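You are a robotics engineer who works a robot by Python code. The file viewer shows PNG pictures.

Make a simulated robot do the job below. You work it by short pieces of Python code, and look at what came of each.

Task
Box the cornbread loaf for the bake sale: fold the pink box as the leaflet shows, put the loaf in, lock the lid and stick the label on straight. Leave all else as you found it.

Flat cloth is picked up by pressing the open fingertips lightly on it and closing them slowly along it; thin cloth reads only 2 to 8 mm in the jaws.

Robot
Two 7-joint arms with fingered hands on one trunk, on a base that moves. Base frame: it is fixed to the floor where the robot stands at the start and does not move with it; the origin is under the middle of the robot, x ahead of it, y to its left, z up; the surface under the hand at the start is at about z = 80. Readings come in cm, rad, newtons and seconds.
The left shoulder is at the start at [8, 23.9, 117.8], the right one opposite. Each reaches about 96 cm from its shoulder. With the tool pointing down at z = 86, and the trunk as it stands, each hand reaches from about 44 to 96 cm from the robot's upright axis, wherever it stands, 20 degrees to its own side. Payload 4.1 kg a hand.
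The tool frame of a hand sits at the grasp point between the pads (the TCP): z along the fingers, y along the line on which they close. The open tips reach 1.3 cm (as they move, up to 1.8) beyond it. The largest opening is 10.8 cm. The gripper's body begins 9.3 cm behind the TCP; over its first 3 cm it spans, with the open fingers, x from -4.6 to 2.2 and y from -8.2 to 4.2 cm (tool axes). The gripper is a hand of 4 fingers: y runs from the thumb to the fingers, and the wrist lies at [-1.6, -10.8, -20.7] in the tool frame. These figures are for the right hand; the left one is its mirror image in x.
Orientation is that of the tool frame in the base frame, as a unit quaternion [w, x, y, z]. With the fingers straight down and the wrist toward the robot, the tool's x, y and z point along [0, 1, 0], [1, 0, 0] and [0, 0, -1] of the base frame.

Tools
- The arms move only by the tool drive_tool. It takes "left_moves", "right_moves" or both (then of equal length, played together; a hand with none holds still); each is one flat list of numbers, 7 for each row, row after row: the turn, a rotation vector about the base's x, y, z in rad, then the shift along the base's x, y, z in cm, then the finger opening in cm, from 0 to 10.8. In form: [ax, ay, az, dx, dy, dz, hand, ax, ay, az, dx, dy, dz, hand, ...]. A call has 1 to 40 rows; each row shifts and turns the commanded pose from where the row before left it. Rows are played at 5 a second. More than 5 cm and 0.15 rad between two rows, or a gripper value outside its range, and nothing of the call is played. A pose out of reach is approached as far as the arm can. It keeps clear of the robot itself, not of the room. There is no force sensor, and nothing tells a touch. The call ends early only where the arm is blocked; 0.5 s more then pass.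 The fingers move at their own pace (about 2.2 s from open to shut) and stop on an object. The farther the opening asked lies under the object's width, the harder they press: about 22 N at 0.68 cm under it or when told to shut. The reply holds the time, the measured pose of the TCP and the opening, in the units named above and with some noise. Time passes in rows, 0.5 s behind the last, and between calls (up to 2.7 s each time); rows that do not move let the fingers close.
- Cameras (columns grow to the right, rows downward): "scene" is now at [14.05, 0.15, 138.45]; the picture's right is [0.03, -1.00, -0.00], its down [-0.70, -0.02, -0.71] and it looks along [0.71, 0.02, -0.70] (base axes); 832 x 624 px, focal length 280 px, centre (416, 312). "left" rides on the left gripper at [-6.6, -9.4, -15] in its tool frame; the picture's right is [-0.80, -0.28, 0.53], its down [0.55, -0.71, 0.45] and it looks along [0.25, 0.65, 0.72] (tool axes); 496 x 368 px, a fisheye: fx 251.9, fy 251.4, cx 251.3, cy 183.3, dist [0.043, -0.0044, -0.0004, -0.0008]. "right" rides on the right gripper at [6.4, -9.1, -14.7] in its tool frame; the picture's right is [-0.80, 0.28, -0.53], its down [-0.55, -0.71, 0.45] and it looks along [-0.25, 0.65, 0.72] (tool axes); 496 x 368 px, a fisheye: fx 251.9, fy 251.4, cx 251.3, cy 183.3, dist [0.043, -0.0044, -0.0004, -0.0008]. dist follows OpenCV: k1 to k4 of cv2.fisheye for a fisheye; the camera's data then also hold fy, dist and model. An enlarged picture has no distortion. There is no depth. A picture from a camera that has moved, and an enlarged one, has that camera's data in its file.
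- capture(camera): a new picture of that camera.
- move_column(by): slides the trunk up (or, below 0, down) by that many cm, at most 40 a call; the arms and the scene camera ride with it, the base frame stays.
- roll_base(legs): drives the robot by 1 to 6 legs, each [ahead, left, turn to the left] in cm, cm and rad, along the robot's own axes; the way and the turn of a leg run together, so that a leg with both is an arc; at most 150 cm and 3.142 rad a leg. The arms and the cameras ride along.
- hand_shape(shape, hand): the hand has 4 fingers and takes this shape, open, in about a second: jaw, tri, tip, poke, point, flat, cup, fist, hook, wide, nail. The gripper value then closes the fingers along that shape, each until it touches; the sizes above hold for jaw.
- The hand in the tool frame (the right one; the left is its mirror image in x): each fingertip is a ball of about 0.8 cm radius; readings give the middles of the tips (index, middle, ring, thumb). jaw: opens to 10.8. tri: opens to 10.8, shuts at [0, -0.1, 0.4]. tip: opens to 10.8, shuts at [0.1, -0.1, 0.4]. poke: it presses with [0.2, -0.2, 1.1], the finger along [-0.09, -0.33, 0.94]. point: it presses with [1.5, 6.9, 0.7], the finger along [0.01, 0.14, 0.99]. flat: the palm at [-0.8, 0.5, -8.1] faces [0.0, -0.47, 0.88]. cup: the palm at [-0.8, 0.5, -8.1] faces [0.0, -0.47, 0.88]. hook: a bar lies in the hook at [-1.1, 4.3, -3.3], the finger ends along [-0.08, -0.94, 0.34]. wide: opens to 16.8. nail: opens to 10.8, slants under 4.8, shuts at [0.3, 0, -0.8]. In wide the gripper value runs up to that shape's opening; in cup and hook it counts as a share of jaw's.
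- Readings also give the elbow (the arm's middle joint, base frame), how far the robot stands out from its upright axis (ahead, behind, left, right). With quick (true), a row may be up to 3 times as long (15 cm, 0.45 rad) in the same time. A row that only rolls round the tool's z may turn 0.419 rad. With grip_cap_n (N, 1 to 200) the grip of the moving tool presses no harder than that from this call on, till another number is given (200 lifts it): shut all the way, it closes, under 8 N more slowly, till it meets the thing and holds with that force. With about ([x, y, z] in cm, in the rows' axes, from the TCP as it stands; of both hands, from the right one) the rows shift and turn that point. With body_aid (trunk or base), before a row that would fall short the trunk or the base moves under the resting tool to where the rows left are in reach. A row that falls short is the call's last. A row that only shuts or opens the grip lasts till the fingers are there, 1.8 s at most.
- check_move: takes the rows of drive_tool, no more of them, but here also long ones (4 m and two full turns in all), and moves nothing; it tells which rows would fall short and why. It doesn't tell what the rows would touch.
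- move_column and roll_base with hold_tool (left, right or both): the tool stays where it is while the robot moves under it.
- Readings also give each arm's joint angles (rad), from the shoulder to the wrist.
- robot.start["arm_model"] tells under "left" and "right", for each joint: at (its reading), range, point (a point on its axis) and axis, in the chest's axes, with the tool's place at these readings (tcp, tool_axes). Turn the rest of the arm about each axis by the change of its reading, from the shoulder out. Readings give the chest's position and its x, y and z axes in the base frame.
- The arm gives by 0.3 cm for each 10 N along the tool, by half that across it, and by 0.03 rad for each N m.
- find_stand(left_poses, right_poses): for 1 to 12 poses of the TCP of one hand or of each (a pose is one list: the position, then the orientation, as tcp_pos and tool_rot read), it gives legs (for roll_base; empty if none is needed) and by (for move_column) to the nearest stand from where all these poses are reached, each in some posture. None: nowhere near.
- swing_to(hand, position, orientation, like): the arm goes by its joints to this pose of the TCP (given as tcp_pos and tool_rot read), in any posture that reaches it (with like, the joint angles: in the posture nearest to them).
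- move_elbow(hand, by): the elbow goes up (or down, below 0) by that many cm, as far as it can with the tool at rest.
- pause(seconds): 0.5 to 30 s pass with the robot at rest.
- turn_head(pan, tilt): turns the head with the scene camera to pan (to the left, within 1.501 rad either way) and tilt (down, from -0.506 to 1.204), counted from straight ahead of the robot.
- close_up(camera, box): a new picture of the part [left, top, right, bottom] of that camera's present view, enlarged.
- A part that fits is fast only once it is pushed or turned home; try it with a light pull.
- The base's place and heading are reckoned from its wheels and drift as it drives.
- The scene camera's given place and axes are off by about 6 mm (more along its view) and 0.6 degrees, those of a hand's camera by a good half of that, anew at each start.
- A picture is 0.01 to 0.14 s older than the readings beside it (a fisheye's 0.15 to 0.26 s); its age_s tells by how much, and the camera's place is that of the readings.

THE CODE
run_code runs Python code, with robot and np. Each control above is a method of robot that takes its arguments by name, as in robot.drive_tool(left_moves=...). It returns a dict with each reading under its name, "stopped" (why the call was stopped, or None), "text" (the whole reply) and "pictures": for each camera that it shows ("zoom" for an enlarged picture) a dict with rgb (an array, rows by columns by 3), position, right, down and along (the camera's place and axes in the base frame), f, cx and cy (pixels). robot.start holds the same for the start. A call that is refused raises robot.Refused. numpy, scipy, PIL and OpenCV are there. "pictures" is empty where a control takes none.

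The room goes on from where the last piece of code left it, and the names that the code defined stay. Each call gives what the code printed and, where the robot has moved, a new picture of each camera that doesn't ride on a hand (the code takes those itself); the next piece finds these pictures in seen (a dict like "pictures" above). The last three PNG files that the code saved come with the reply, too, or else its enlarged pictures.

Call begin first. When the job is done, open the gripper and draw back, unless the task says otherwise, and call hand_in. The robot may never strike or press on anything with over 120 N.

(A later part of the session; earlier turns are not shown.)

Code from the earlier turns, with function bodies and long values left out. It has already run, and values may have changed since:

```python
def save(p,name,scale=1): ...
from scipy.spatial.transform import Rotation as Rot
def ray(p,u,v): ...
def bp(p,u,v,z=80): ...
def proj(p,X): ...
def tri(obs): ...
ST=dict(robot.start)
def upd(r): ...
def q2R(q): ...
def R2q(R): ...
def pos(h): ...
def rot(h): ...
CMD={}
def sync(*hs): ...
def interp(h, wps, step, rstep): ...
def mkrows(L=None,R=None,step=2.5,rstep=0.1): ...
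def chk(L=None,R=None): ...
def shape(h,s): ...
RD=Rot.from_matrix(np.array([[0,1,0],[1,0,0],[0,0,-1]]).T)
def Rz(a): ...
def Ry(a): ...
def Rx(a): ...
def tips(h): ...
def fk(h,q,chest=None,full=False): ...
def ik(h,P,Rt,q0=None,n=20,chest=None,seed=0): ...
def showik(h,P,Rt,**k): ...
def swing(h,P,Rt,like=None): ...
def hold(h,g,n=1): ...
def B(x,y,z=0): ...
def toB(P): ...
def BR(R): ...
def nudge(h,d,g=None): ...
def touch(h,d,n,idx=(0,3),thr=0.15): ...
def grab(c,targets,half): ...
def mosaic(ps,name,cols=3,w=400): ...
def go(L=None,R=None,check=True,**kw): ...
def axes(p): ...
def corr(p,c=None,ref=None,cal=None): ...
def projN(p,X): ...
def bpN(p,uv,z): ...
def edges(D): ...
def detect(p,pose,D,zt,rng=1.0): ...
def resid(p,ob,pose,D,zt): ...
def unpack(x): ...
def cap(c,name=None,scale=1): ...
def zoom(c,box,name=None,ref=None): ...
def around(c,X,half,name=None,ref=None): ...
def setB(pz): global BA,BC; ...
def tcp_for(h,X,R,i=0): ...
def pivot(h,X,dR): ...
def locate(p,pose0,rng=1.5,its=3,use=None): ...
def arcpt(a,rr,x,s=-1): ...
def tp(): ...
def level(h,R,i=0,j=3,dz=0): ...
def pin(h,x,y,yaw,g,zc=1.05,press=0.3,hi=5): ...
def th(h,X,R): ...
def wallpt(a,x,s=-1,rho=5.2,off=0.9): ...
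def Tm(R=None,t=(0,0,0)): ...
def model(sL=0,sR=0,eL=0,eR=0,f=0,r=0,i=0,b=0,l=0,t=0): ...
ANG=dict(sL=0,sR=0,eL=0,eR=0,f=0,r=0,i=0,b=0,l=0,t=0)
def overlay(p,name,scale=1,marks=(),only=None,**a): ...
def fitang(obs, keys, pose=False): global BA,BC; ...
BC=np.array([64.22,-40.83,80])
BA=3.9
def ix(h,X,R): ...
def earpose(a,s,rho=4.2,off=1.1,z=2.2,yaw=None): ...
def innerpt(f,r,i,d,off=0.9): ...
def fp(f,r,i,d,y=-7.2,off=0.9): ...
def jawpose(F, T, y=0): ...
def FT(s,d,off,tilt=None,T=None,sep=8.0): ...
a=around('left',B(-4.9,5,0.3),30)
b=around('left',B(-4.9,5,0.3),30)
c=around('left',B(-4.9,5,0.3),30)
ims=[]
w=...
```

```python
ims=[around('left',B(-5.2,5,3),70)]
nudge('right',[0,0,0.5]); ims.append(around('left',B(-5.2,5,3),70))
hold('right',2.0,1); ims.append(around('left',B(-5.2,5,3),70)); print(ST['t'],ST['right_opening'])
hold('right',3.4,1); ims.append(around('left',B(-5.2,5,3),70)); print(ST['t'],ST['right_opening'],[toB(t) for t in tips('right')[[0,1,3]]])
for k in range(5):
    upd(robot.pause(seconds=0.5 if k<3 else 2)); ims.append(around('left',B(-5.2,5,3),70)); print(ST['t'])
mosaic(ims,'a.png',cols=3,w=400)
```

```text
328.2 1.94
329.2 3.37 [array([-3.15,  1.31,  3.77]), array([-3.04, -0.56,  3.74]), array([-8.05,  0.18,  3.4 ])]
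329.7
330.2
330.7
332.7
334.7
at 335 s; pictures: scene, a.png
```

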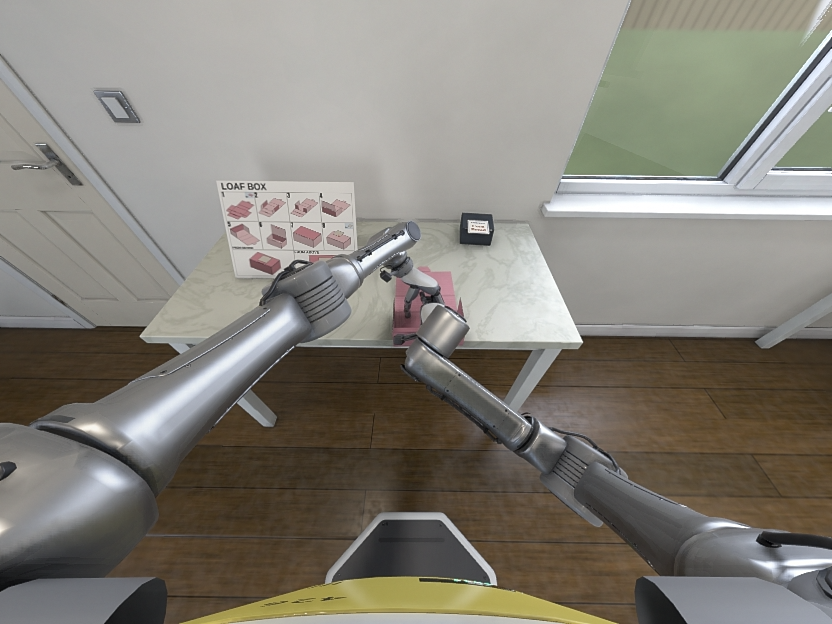

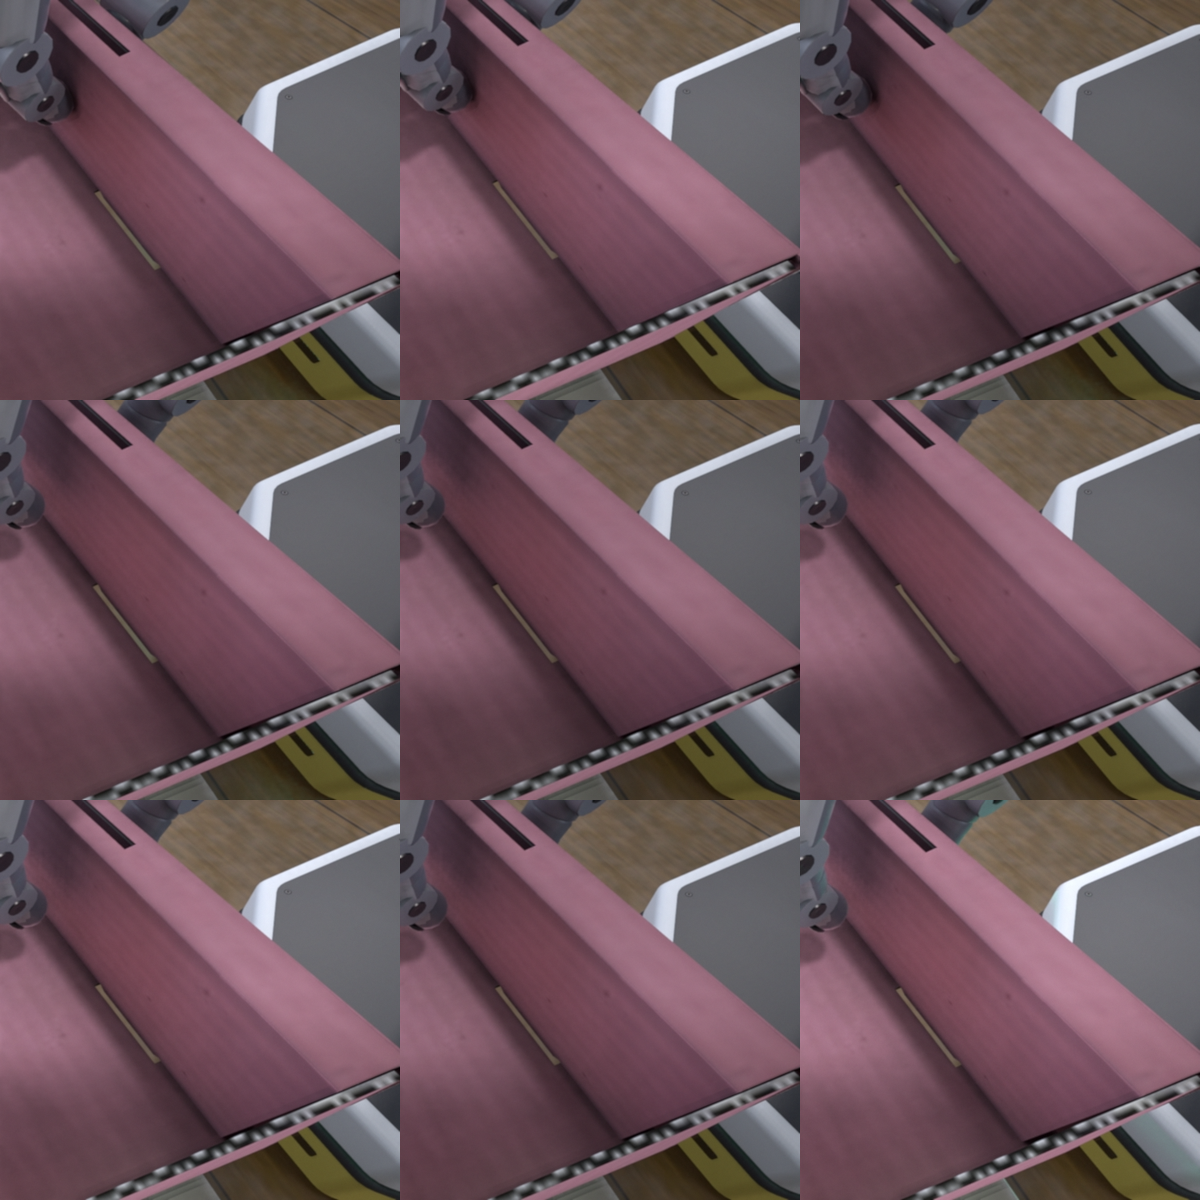

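```python
upd(robot.pause(seconds=12)); a=around('left',B(-5.2,5,3),70)
hold('right',4.5,1)
go(R=[(CMD['right'][0]+[0,0,9],None),(B(-8,-20,14),BR(Rz(40)*RD))])
p=cap('left'); b=around('left',B(-5.2,5,3),70,ref=p); c=around('left',B(-5.2,-5,3),60,ref=p)
mosaic([a,b,c],'a.png')
z=around('scene',B(-1,0,4),50); overlay(z,'b.png'); overlay(cap('right'),'c.png',1.6)
```

```text
right at [ 57.83 -61.53  93.93] err [-0.01 -0.03 -0.07] rot err 0.006 open 4.34 elbow [24.99, -87.93, 101.3]
at 350 s; pictures: scene, a.png, b.png, c.png
```

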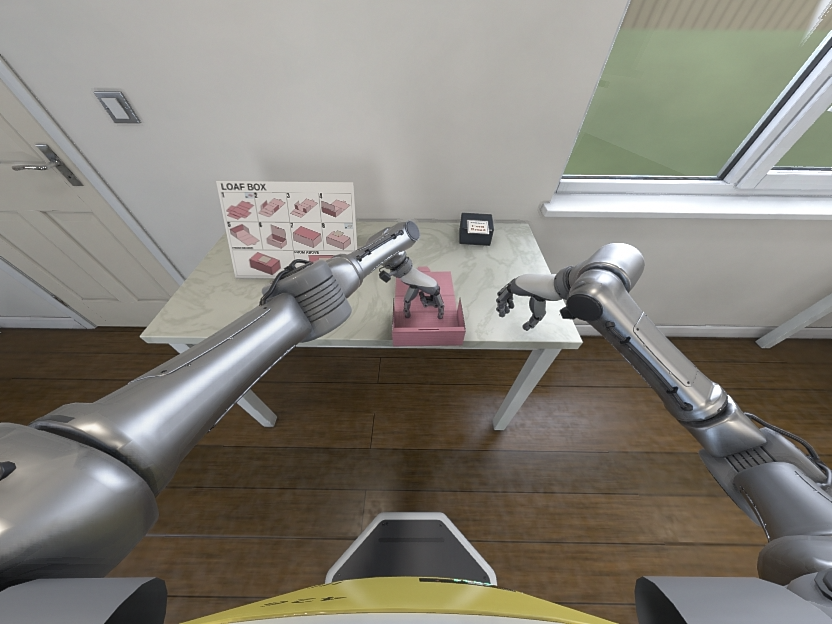

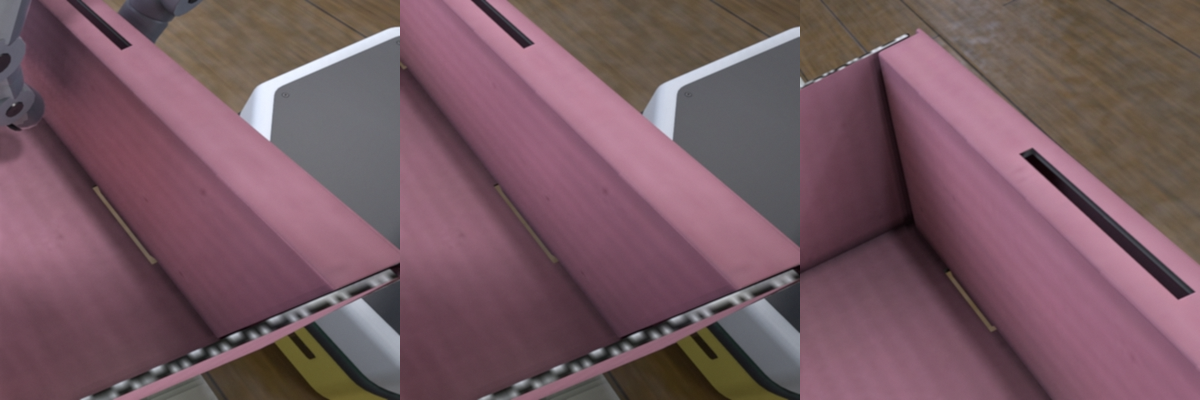

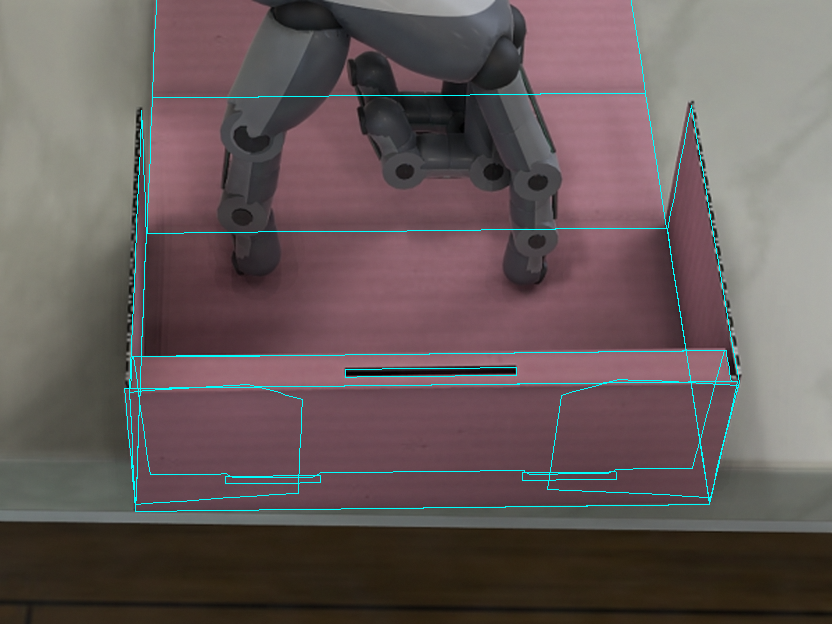

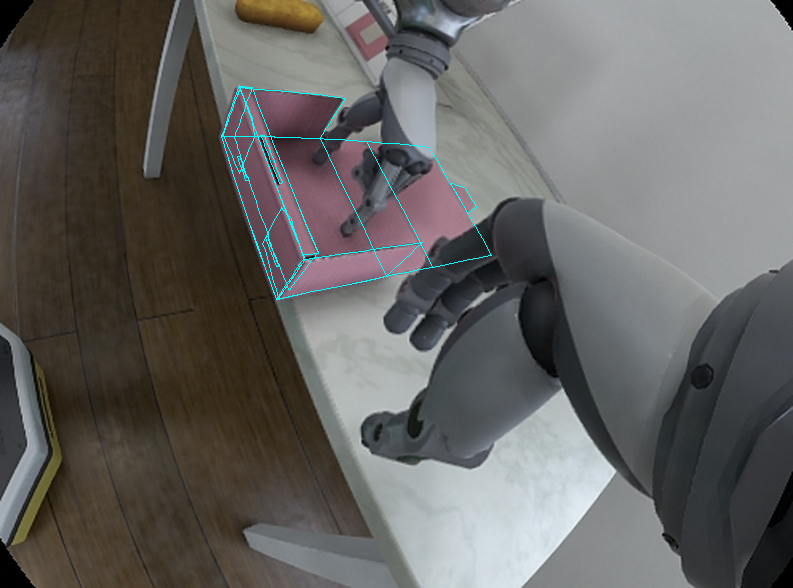

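```python
ANG.update(f=90,r=90,i=90,sL=90.5,sR=89.5)
go(L=[(CMD['left'][0]+[-1,0,10],None),(B(-2,8,15),BR(Rz(-80)*RD))])
r=upd(robot.roll_base(legs=[[17,0,0]])); sync(); print(ST['robot x, y, heading'],ST['chest position'])
go(L=[(B(-3,20,16),BR(Rz(-80)*RD))],R=[(B(0,-24,16),BR(Rz(30)*RD))])
z=around('scene',B(9,0,0),90); overlay(z,'a.png')
pz=locate(z,[*BC[:2],np.radians(BA)],use=[6,7,14,15]); setB(pz); overlay(z,'b.png')
```

```text
left at [ 61.58 -32.9   95.14] err [-0.06  0.21  0.14] rot err 0.000 open 8.01 elbow [36.56, 3.31, 112.54]
[16.2, -38.98, 0.052] [16.68, -39.26, 125.49]
left at [ 59.58 -21.29  96.13] err [-0.13 -0.06  0.13] rot err 0.006 open 8.01 elbow [38.87, 18.24, 114.7]
right at [ 65.98 -64.71  96.14] err [-0.15  0.15  0.14] rot err 0.006 open 4.34 elbow [33.69, -91.41, 101.47]
pose [ 64.35 -41.1 ] 4.465933804578211 n 51 edges [6, 7, 14, 15] res 0.005915326068093307
at 358 s; pictures: scene, a.png, b.png
```

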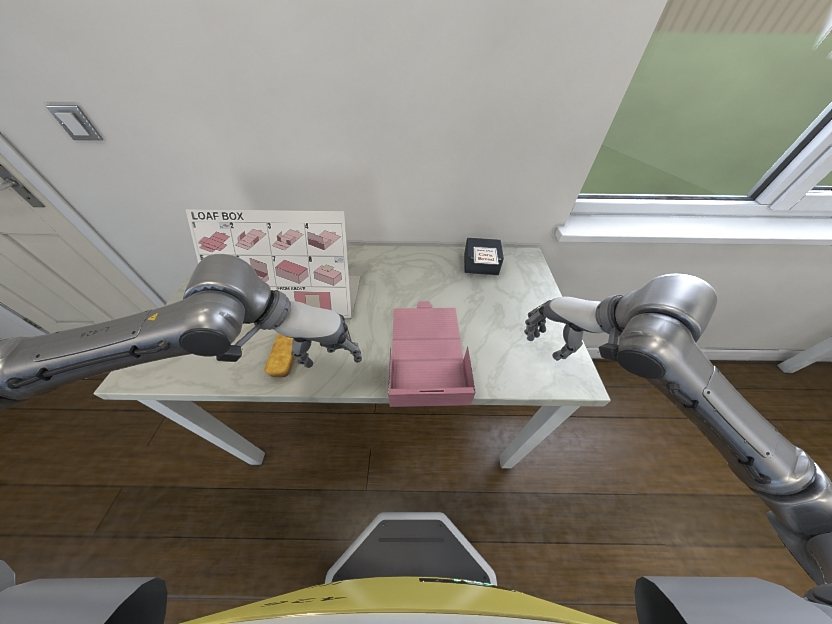

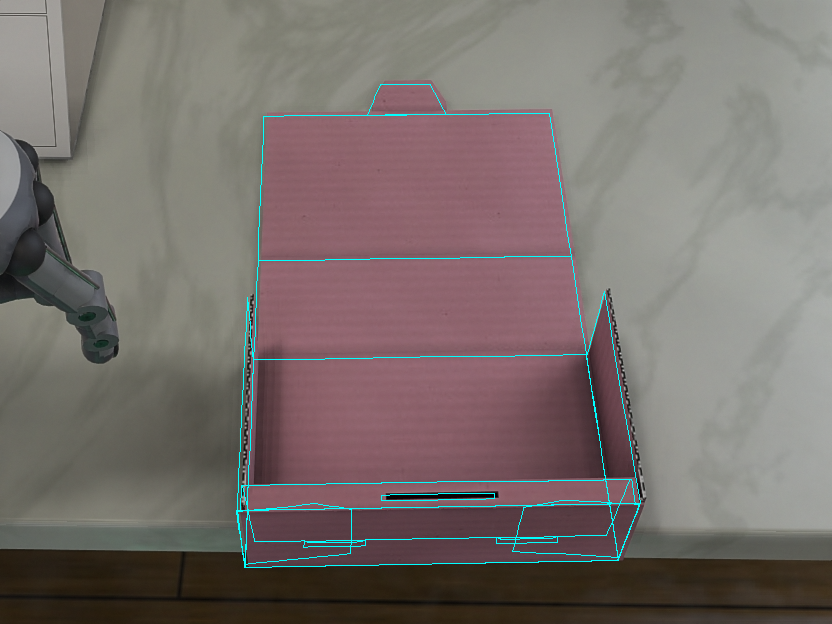

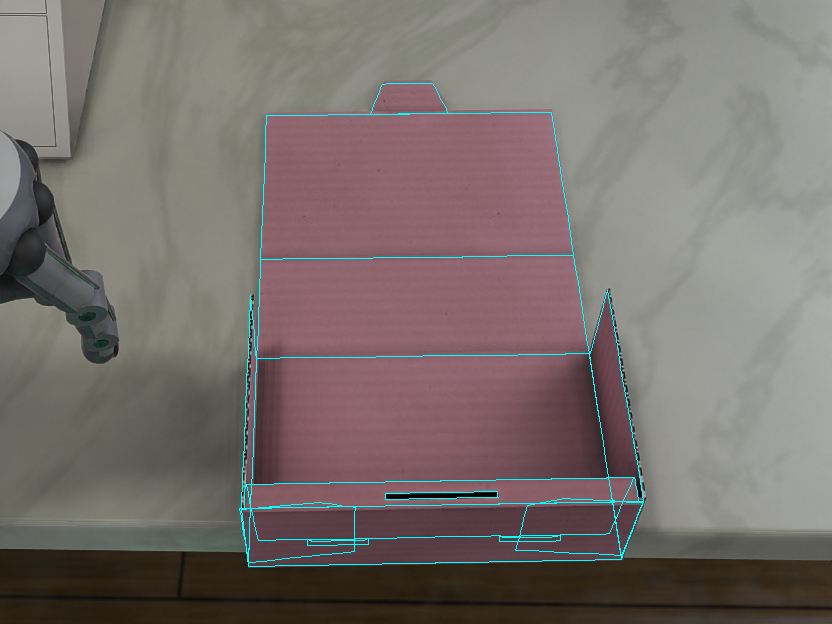

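```python
go(L=[(B(0.3,0.3,13),BR(Rz(-85)*RD))])
pin('left',0.3,0.3,-85,8.0,zc=1.0,press=0.4,hi=4)
shape('right','nail'); hold('right',4.3,4); print(ST['right_fingertips'])
RT=BR(Rz(12)*Ry(2.5)*RD)
go(R=[(B(24,-14,12),RT),ix('right',B(29.2,0,4),RT),ix('right',B(29.2,0,1.7),RT)])
touch('right',[0,0,-0.2],7,thr=0.2)
overlay(around('scene',B(25,0,2),40),'a.png'); p=cap('right'); overlay(around('right',B(26,0,0),70,ref=p),'b.png',1.5); overlay(cap('left'),'c.png',1.6)
```

```text
left at [ 64.45 -40.87  93.  ] err [-0.17 -0.09  0.  ] rot err 0.001 open 8.01 elbow [52.12, 1.61, 107.04]
left pinned [ 0.45 -4.55  1.06] [0.25 4.97 1.11] lag 0.53
right nail 10.15 [[0.01, 6.17, 0.28], [-1.02, -0.43, -4.76], [-2.69, -0.86, -5.71], [-0.69, -6.12, 0.17]]
[[-0.03, 2.85, -0.8], [-0.99, -0.33, -5.01], [-2.78, -0.79, -6.02], [-0.08, -3.01, -0.91]]
right at [ 90.41 -39.72  81.26] err [-0.28 -0.11  0.23] rot err 0.005 open 4.3 elbow [53.75, -63.29, 99.37]
cmd [26.37 -0.57  0.83] lag -0.02 tips give [-0. -0.] tips [array([29.01,  0.05,  1.7 ]), array([23.3 , -1.21,  2.09])]
cmd [26.37 -0.57  0.63] lag -0.02 tips give [-0. -0.] tips [array([29.02,  0.13,  1.5 ]), array([23.3 , -1.12,  1.89])]
cmd [26.37 -0.57  0.43] lag -0.06 tips give [-0. -0.] tips [array([28.94,  0.09,  1.26]), array([23.23, -1.16,  1.65])]
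cmd [26.37 -0.57  0.23] lag 0.01 tips give [-0. -0.] tips [array([28.94,  0.02,  1.13]), array([23.23, -1.23,  1.52])]
cmd [26.37 -0.57  0.03] lag -0.02 tips give [-0. -0.] tips [array([29.02,  0.09,  0.92]), array([23.31, -1.17,  1.28])]
cmd [26.37 -0.57 -0.17] lag 0.06 tips give [-0. -0.] tips [array([29.11,  0.15,  0.79]), array([23.39, -1.11,  1.16])]
cmd [26.37 -0.57 -0.37] lag 0.24 tips give [-0. -0.] tips [array([29.21,  0.33,  0.78]), array([23.44, -1.11,  1.13])]
at 379 s; pictures: scene, a.png, b.png, c.png
```

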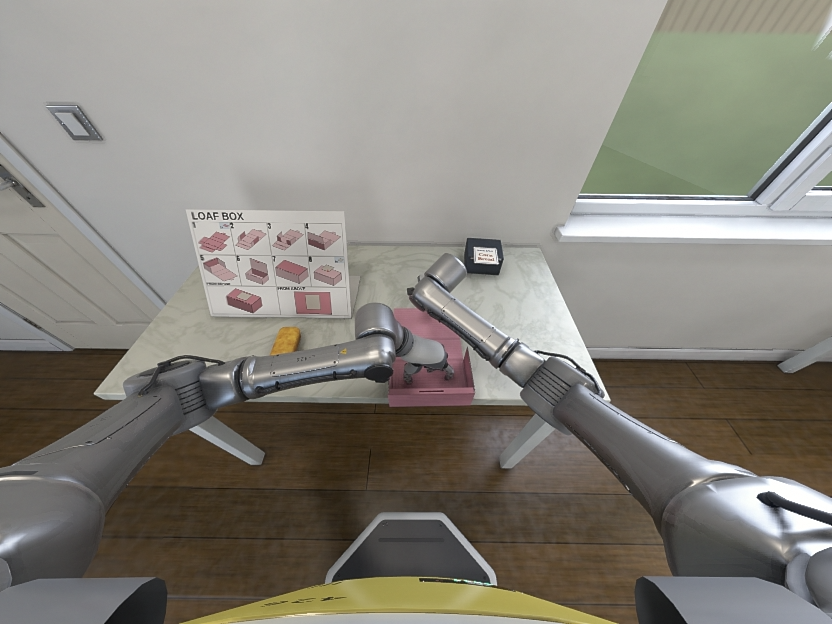

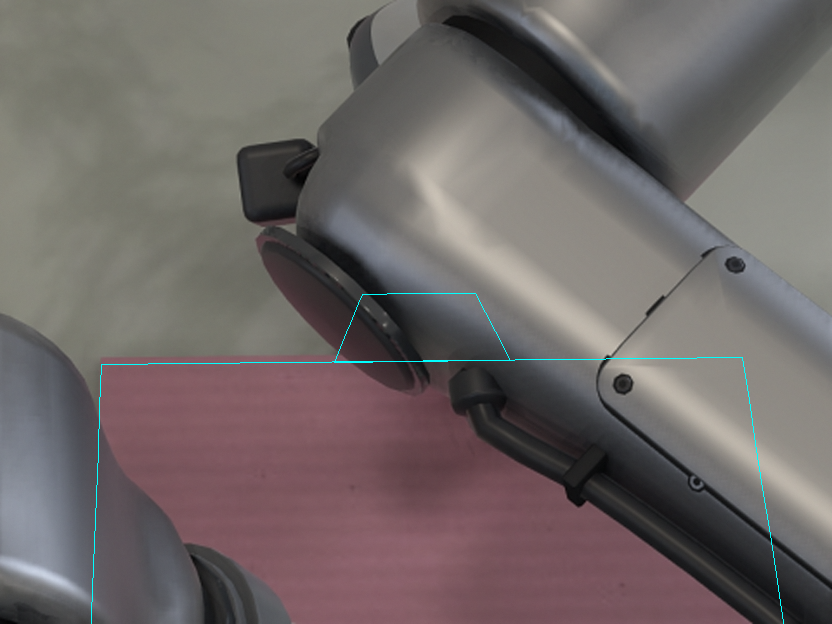

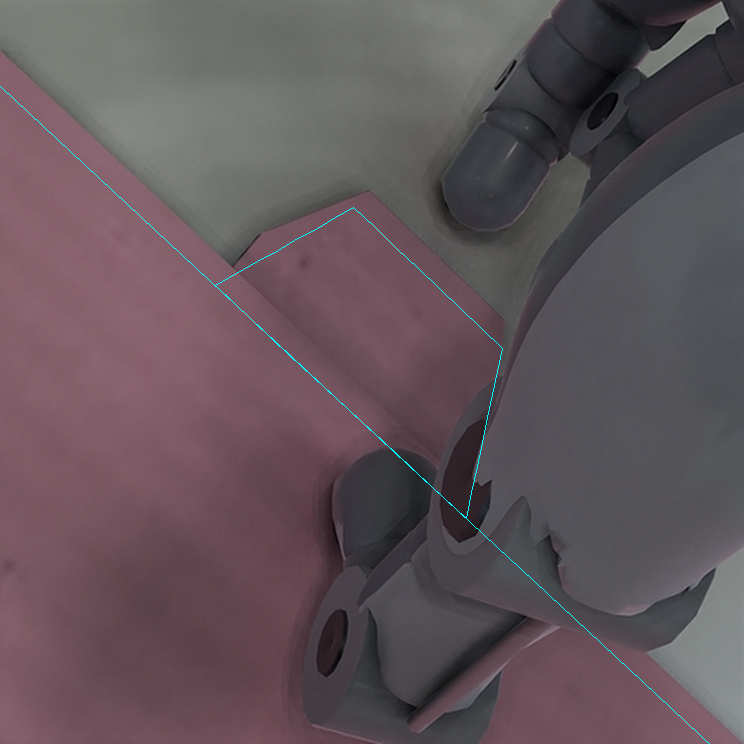

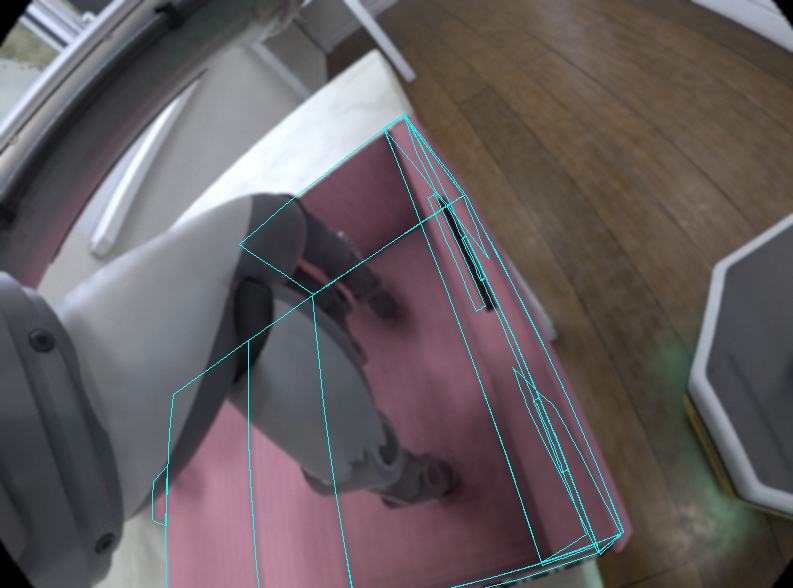

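```python
nudge('right',[0,0,0.08])
ims=[]
def st(h='right'): print([toB(t) for t in tips(h)[[0,3]]],'err',Rz(-BA).apply(pos(h)-CMD[h][0]),ST[h+'_opening'])
for i in range(4):
    nudge('right',Rz(BA).apply([-0.25,0,0])); st(); ims.append(around('right',B(27,0,0.5),45))
mosaic(ims,'a.png',cols=2,w=450)
```

```text
[array([29.  ,  0.13,  0.88]), array([23.16, -1.14,  1.32])] err [-0.07  0.12  0.58] 4.38
[array([28.76,  0.11,  0.78]), array([22.93, -1.15,  1.2 ])] err [-0.05  0.11  0.47] 4.41
[array([28.45,  0.11,  1.02]), array([22.66, -1.19,  1.34])] err [-0.07  0.08  0.6 ] 4.31
[array([28.25,  0.04,  0.9 ]), array([22.46, -1.24,  1.23])] err [-0.03  0.01  0.49] 4.33
at 382 s; pictures: scene, a.png
```

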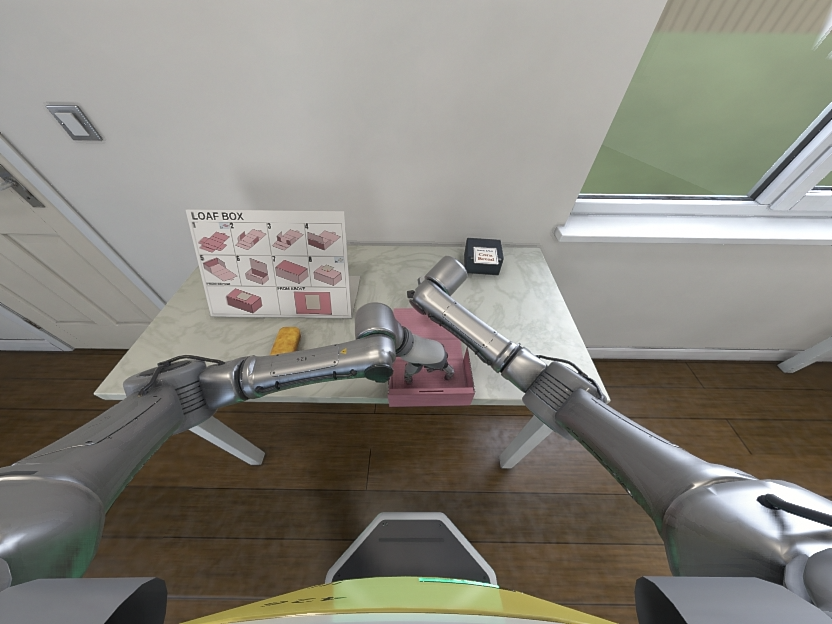

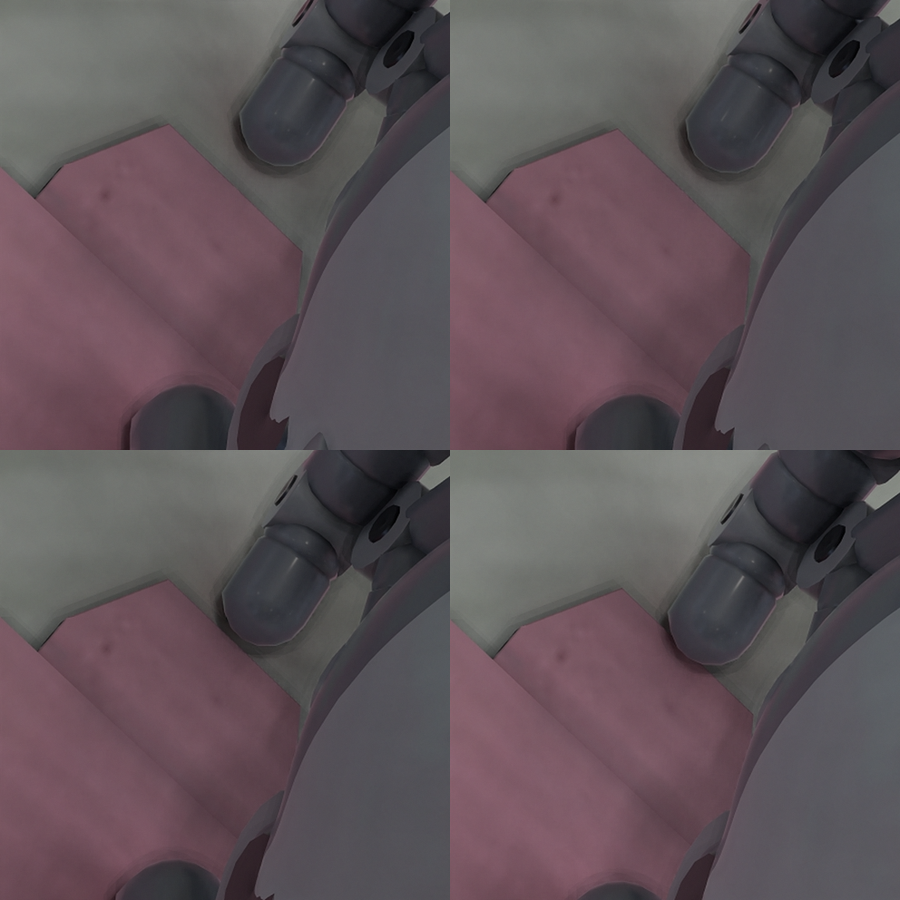

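```python
nudge('right',Rz(BA).apply([-0.15,0,0.08])); st()
fI=np.array(ST['right_fingertips'][0]); fT=np.array(ST['right_fingertips'][3])
I0=CMD['right'][0]+CMD['right'][1].apply(fI); R0=CMD['right'][1]
def tonguepose(t,extra=0.0,rho=2.8):
    r=np.radians(t); dz=rho*np.sin(r); dx=-rho*(1-np.cos(r))-extra
    R=Rot.from_rotvec(R0.apply([1,0,0])*-np.arcsin(min(dz,2.2)/5.9))*R0
    return (I0+Rz(BA).apply([dx,0,dz+0.12*min(1,t/6)])-R.apply(fI),R)
print(tonguepose(30)[1].apply([0,1,0]))
ims=[]
for ts in ((3,6,9),(13,17,21),(26,31,36),(42,48,54)):
    go(R=[tonguepose(t,0.004*t) for t in ts],quiet=True); st(); ims.append(around('right',B(26.5,0,1.2),50))
mosaic(ims,'a.png',cols=2,w=450)
```

```text
[array([28.27,  0.19,  0.88]), array([22.39, -1.14,  1.27])] err [0.06 0.12 0.45] 4.33
[0.94 0.28 0.19]
[array([28.05,  0.22,  1.4 ]), array([22.93, -0.88,  1.5 ])] err [-0.09  0.13  0.41] 4.14
[array([27.94,  0.02,  1.86]), array([22.08, -1.25,  1.16])] err [-0.06  0.01  0.24] 4.61
[array([27.4 ,  0.03,  2.49]), array([21.73, -1.3 ,  1.31])] err [-0.1  -0.05  0.39] 4.37
[array([26.65,  0.09,  3.25]), array([21.32, -1.2 ,  1.46])] err [0.03 0.01 0.51] 4.37
at 388 s; pictures: scene, a.png
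```

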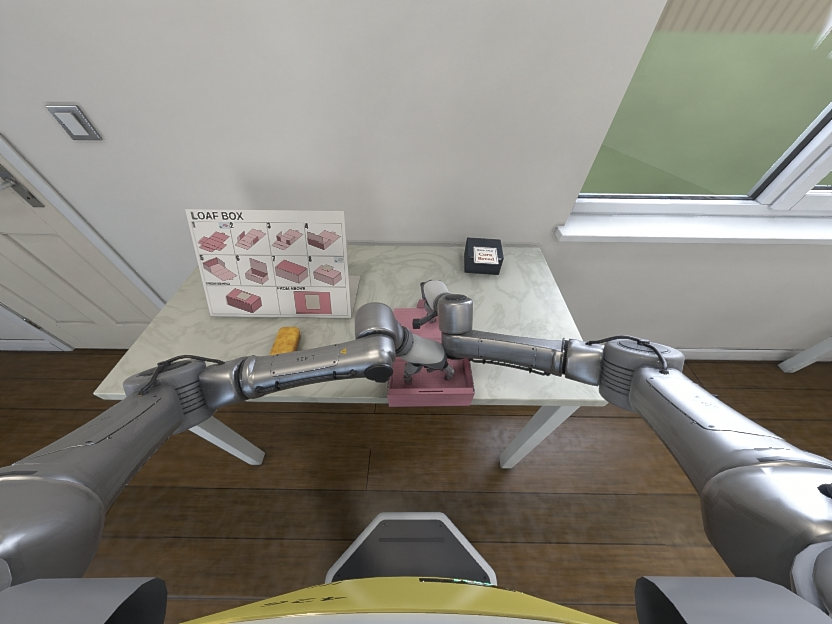

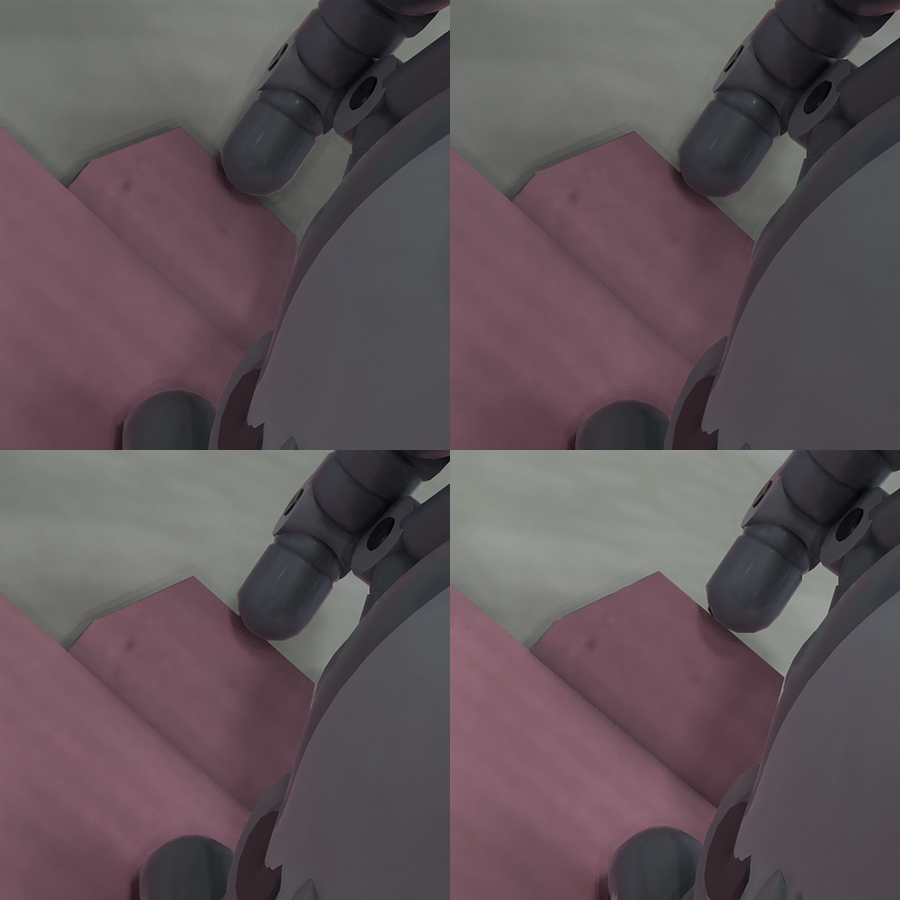

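```python
P,Rt,pp=fk('right',ST['right_joint angles'],full=True); print('right wrist',[toB(x) for x in pp[4:]])
P,Rt,pp=fk('left',ST['left_joint angles'],full=True); print('left wrist',[toB(x) for x in pp[4:]])
Ia=CMD['right'][0]+CMD['right'][1].apply(fI); Ra=CMD['right'][1]
def idx(dx,dz,R): return (Ia+Rz(BA).apply([dx,0,dz])-R.apply(fI),R)
go(R=[idx(-0.35,0.12,Ra),idx(-0.7,0.2,Ra),idx(-1.05,0.22,Ra)],quiet=True); st()
a=around('right',B(26,0,1.5),50)
go(R=[idx(-0.2,0.2,Ra),idx(1.0,0.1,Ra),idx(2.2,-0.2,Ra)],quiet=True); st()
b=around('right',B(26,0,1.5),50)
mosaic([a,b],'a.png',cols=2,w=496); overlay(around('scene',B(20,0,4),50),'b.png',t=50)
```

```text
right wrist [array([ -5.31, -25.02,  19.09]), array([ 7.55, -5.54, 17.72]), array([12.05, -4.57, 14.69])]
left wrist [array([-9.02, 32.64, 20.27]), array([ 0.31, 11.28, 22.15]), array([ 0.65,  7.94, 17.78])]
[array([25.61, -0.  ,  3.71]), array([20.18, -1.23,  1.81])] err [-0.07 -0.01  0.67] 4.37
[array([28.68,  0.11,  2.86]), array([23.32, -1.2 ,  1.08])] err [-0.18  0.01  0.31] 4.18
at 390 s; pictures: scene, a.png, b.png
```

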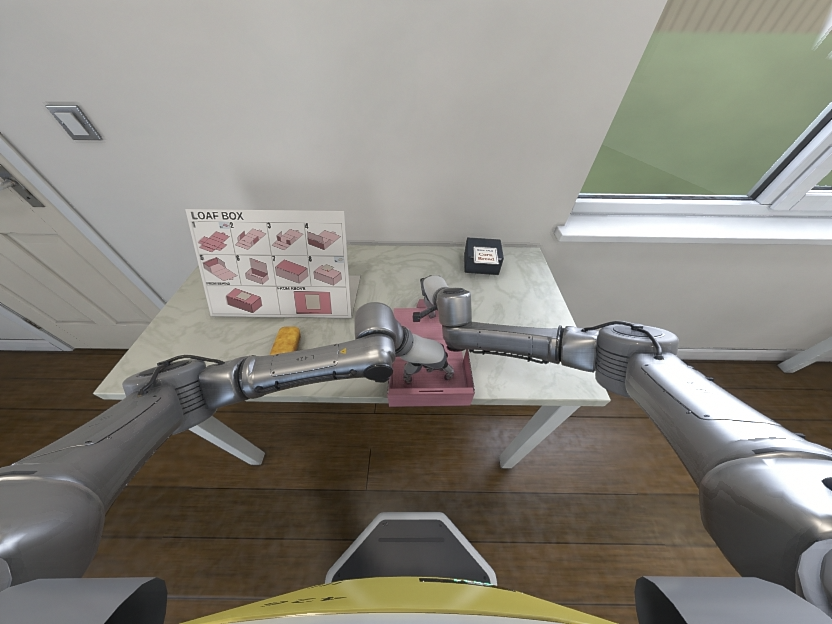

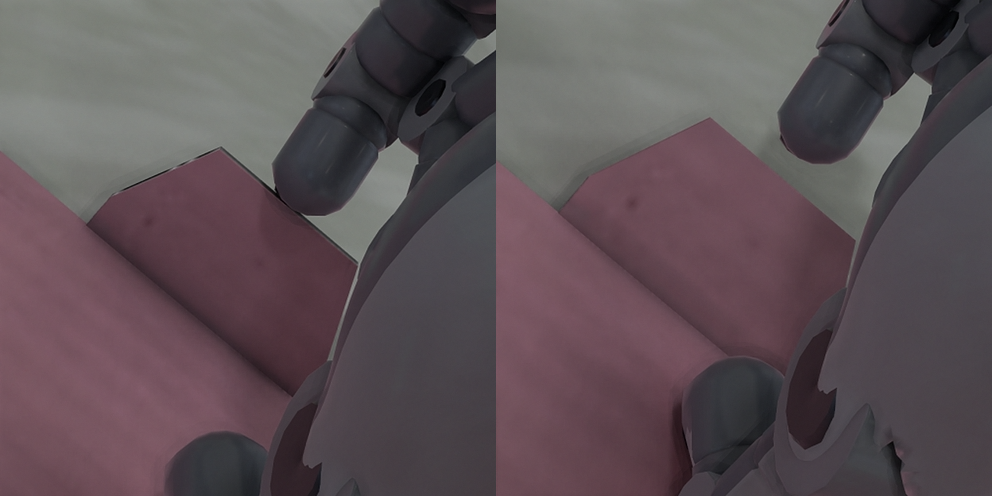

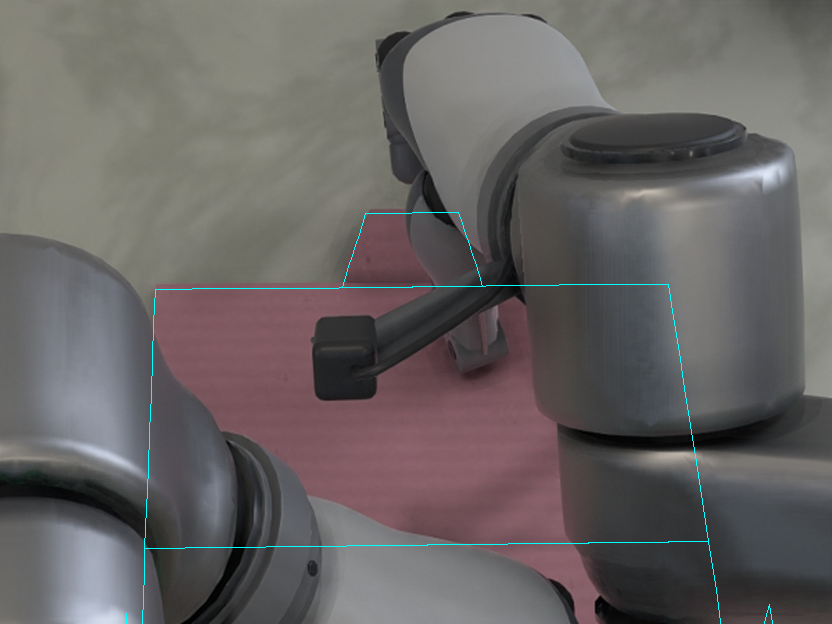

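```python
def tface(t,rho=2.0,off=0.92,xc=25.1):
    r=np.radians(t); x=xc+rho*np.cos(r)+off*np.sin(r); z=max(1.0,0.1+rho*np.sin(r)-off*np.cos(r))
    tilt=min(6,np.degrees(np.arcsin((z-1.12)/5.9)))
    return ix('right',B(x+0.15,0,z-0.25),BR(Rz(24)*Ry(-tilt)*RD))
R1=BR(Rz(24)*Ry(1.5)*RD)
go(R=[ix('right',B(29.3,0,2.6),BR(Rz(24)*Ry(-10)*RD)),ix('right',B(29.3,0,0.8),R1)],step=1,rstep=0.05,quiet=True); st()
go(R=[tface(t) for t in (40,50,60,70,80,90)],step=0.6,quiet=True); st(); a=around('right',B(25,0,1.5),50)
go(R=[tface(t) for t in (100,110,120,128,135)],step=0.6,quiet=True); st(); b=around('right',B(25,0,1.5),50); overlay(b,'a.png',1.5,t=135)
go(R=[tface(t) for t in (120,100,80)]+[ix('right',B(27.8,0,2.2),BR(Rz(24)*Ry(-6)*RD))],step=1,quiet=True); st(); c=around('right',B(25,0,1.5),50); overlay(c,'b.png',1.5,t=90)
```

```text
[array([29.23,  0.06,  1.05]), array([24.01, -2.48,  1.25])] err [-0.18  0.02  0.17] 4.33
[array([26.05, -0.2 ,  1.8 ]), array([20.72, -2.7 ,  1.32])] err [-0.17 -0.04  0.08] 4.43
[array([24.31,  0.09,  2.21]), array([19.04, -2.47,  1.71])] err [-0.11  0.04  0.29] 4.35
[array([27.69,  0.22,  2.48]), array([22.41, -2.5 ,  1.95])] err [-0.12  0.07  0.25] 4.34
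at 399 s; pictures: scene, a.png, b.png
```

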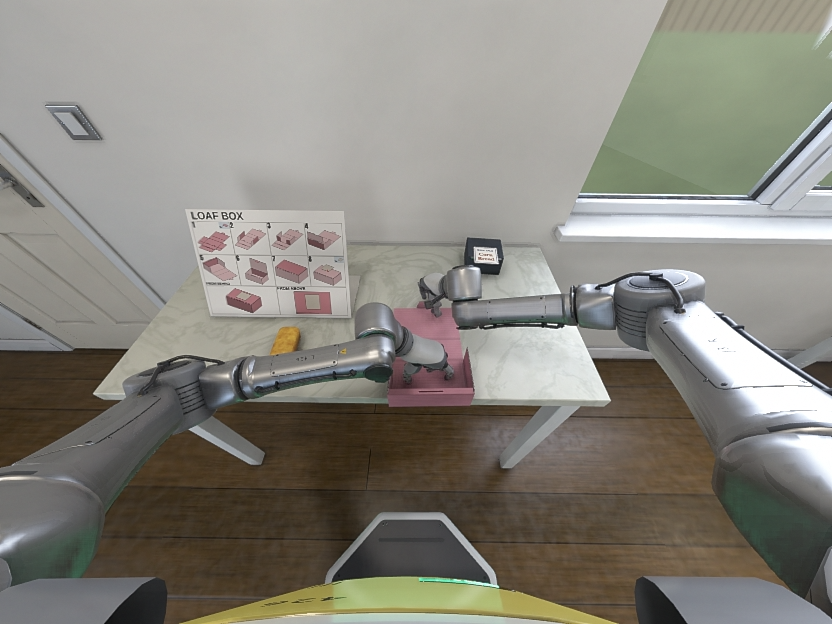

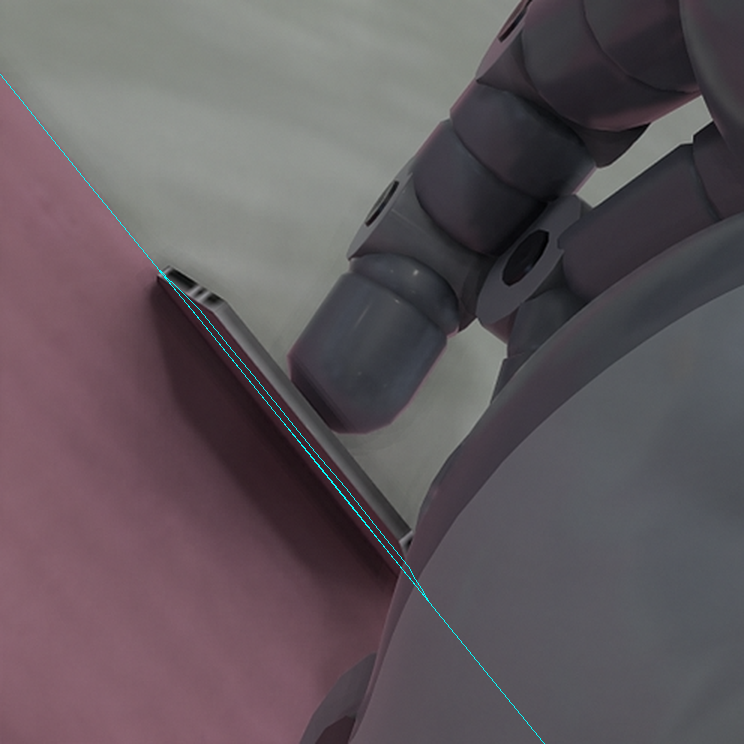

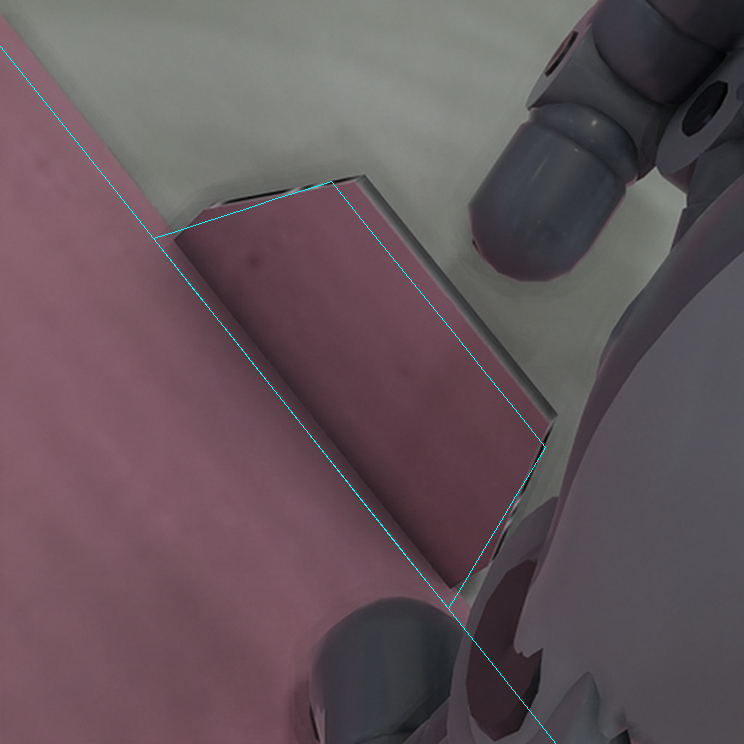

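```python
c_old=c
go(R=[(CMD['right'][0]+[0,0,4],None),(B(30,-10,6),BR(Rz(80)*RD))])
p=cap('right'); print(toB(p['position'])); d=around('right',B(25,0,1.2),35,ref=p); overlay(d,'a.png',2,t=90); overlay(p,'b.png',1.6,t=90)
e=around('scene',B(25,0,1.2),25); overlay(e,'c.png',t=90)
```

```text
right at [ 94.89 -48.72  86.16] err [-0.14  0.01  0.16] rot err 0.001 open 4.34 elbow [64.31, -65.63, 120.93]
[ 21.44 -18.44  21.68]
at 402 s; pictures: scene, a.png, b.png, c.png
```

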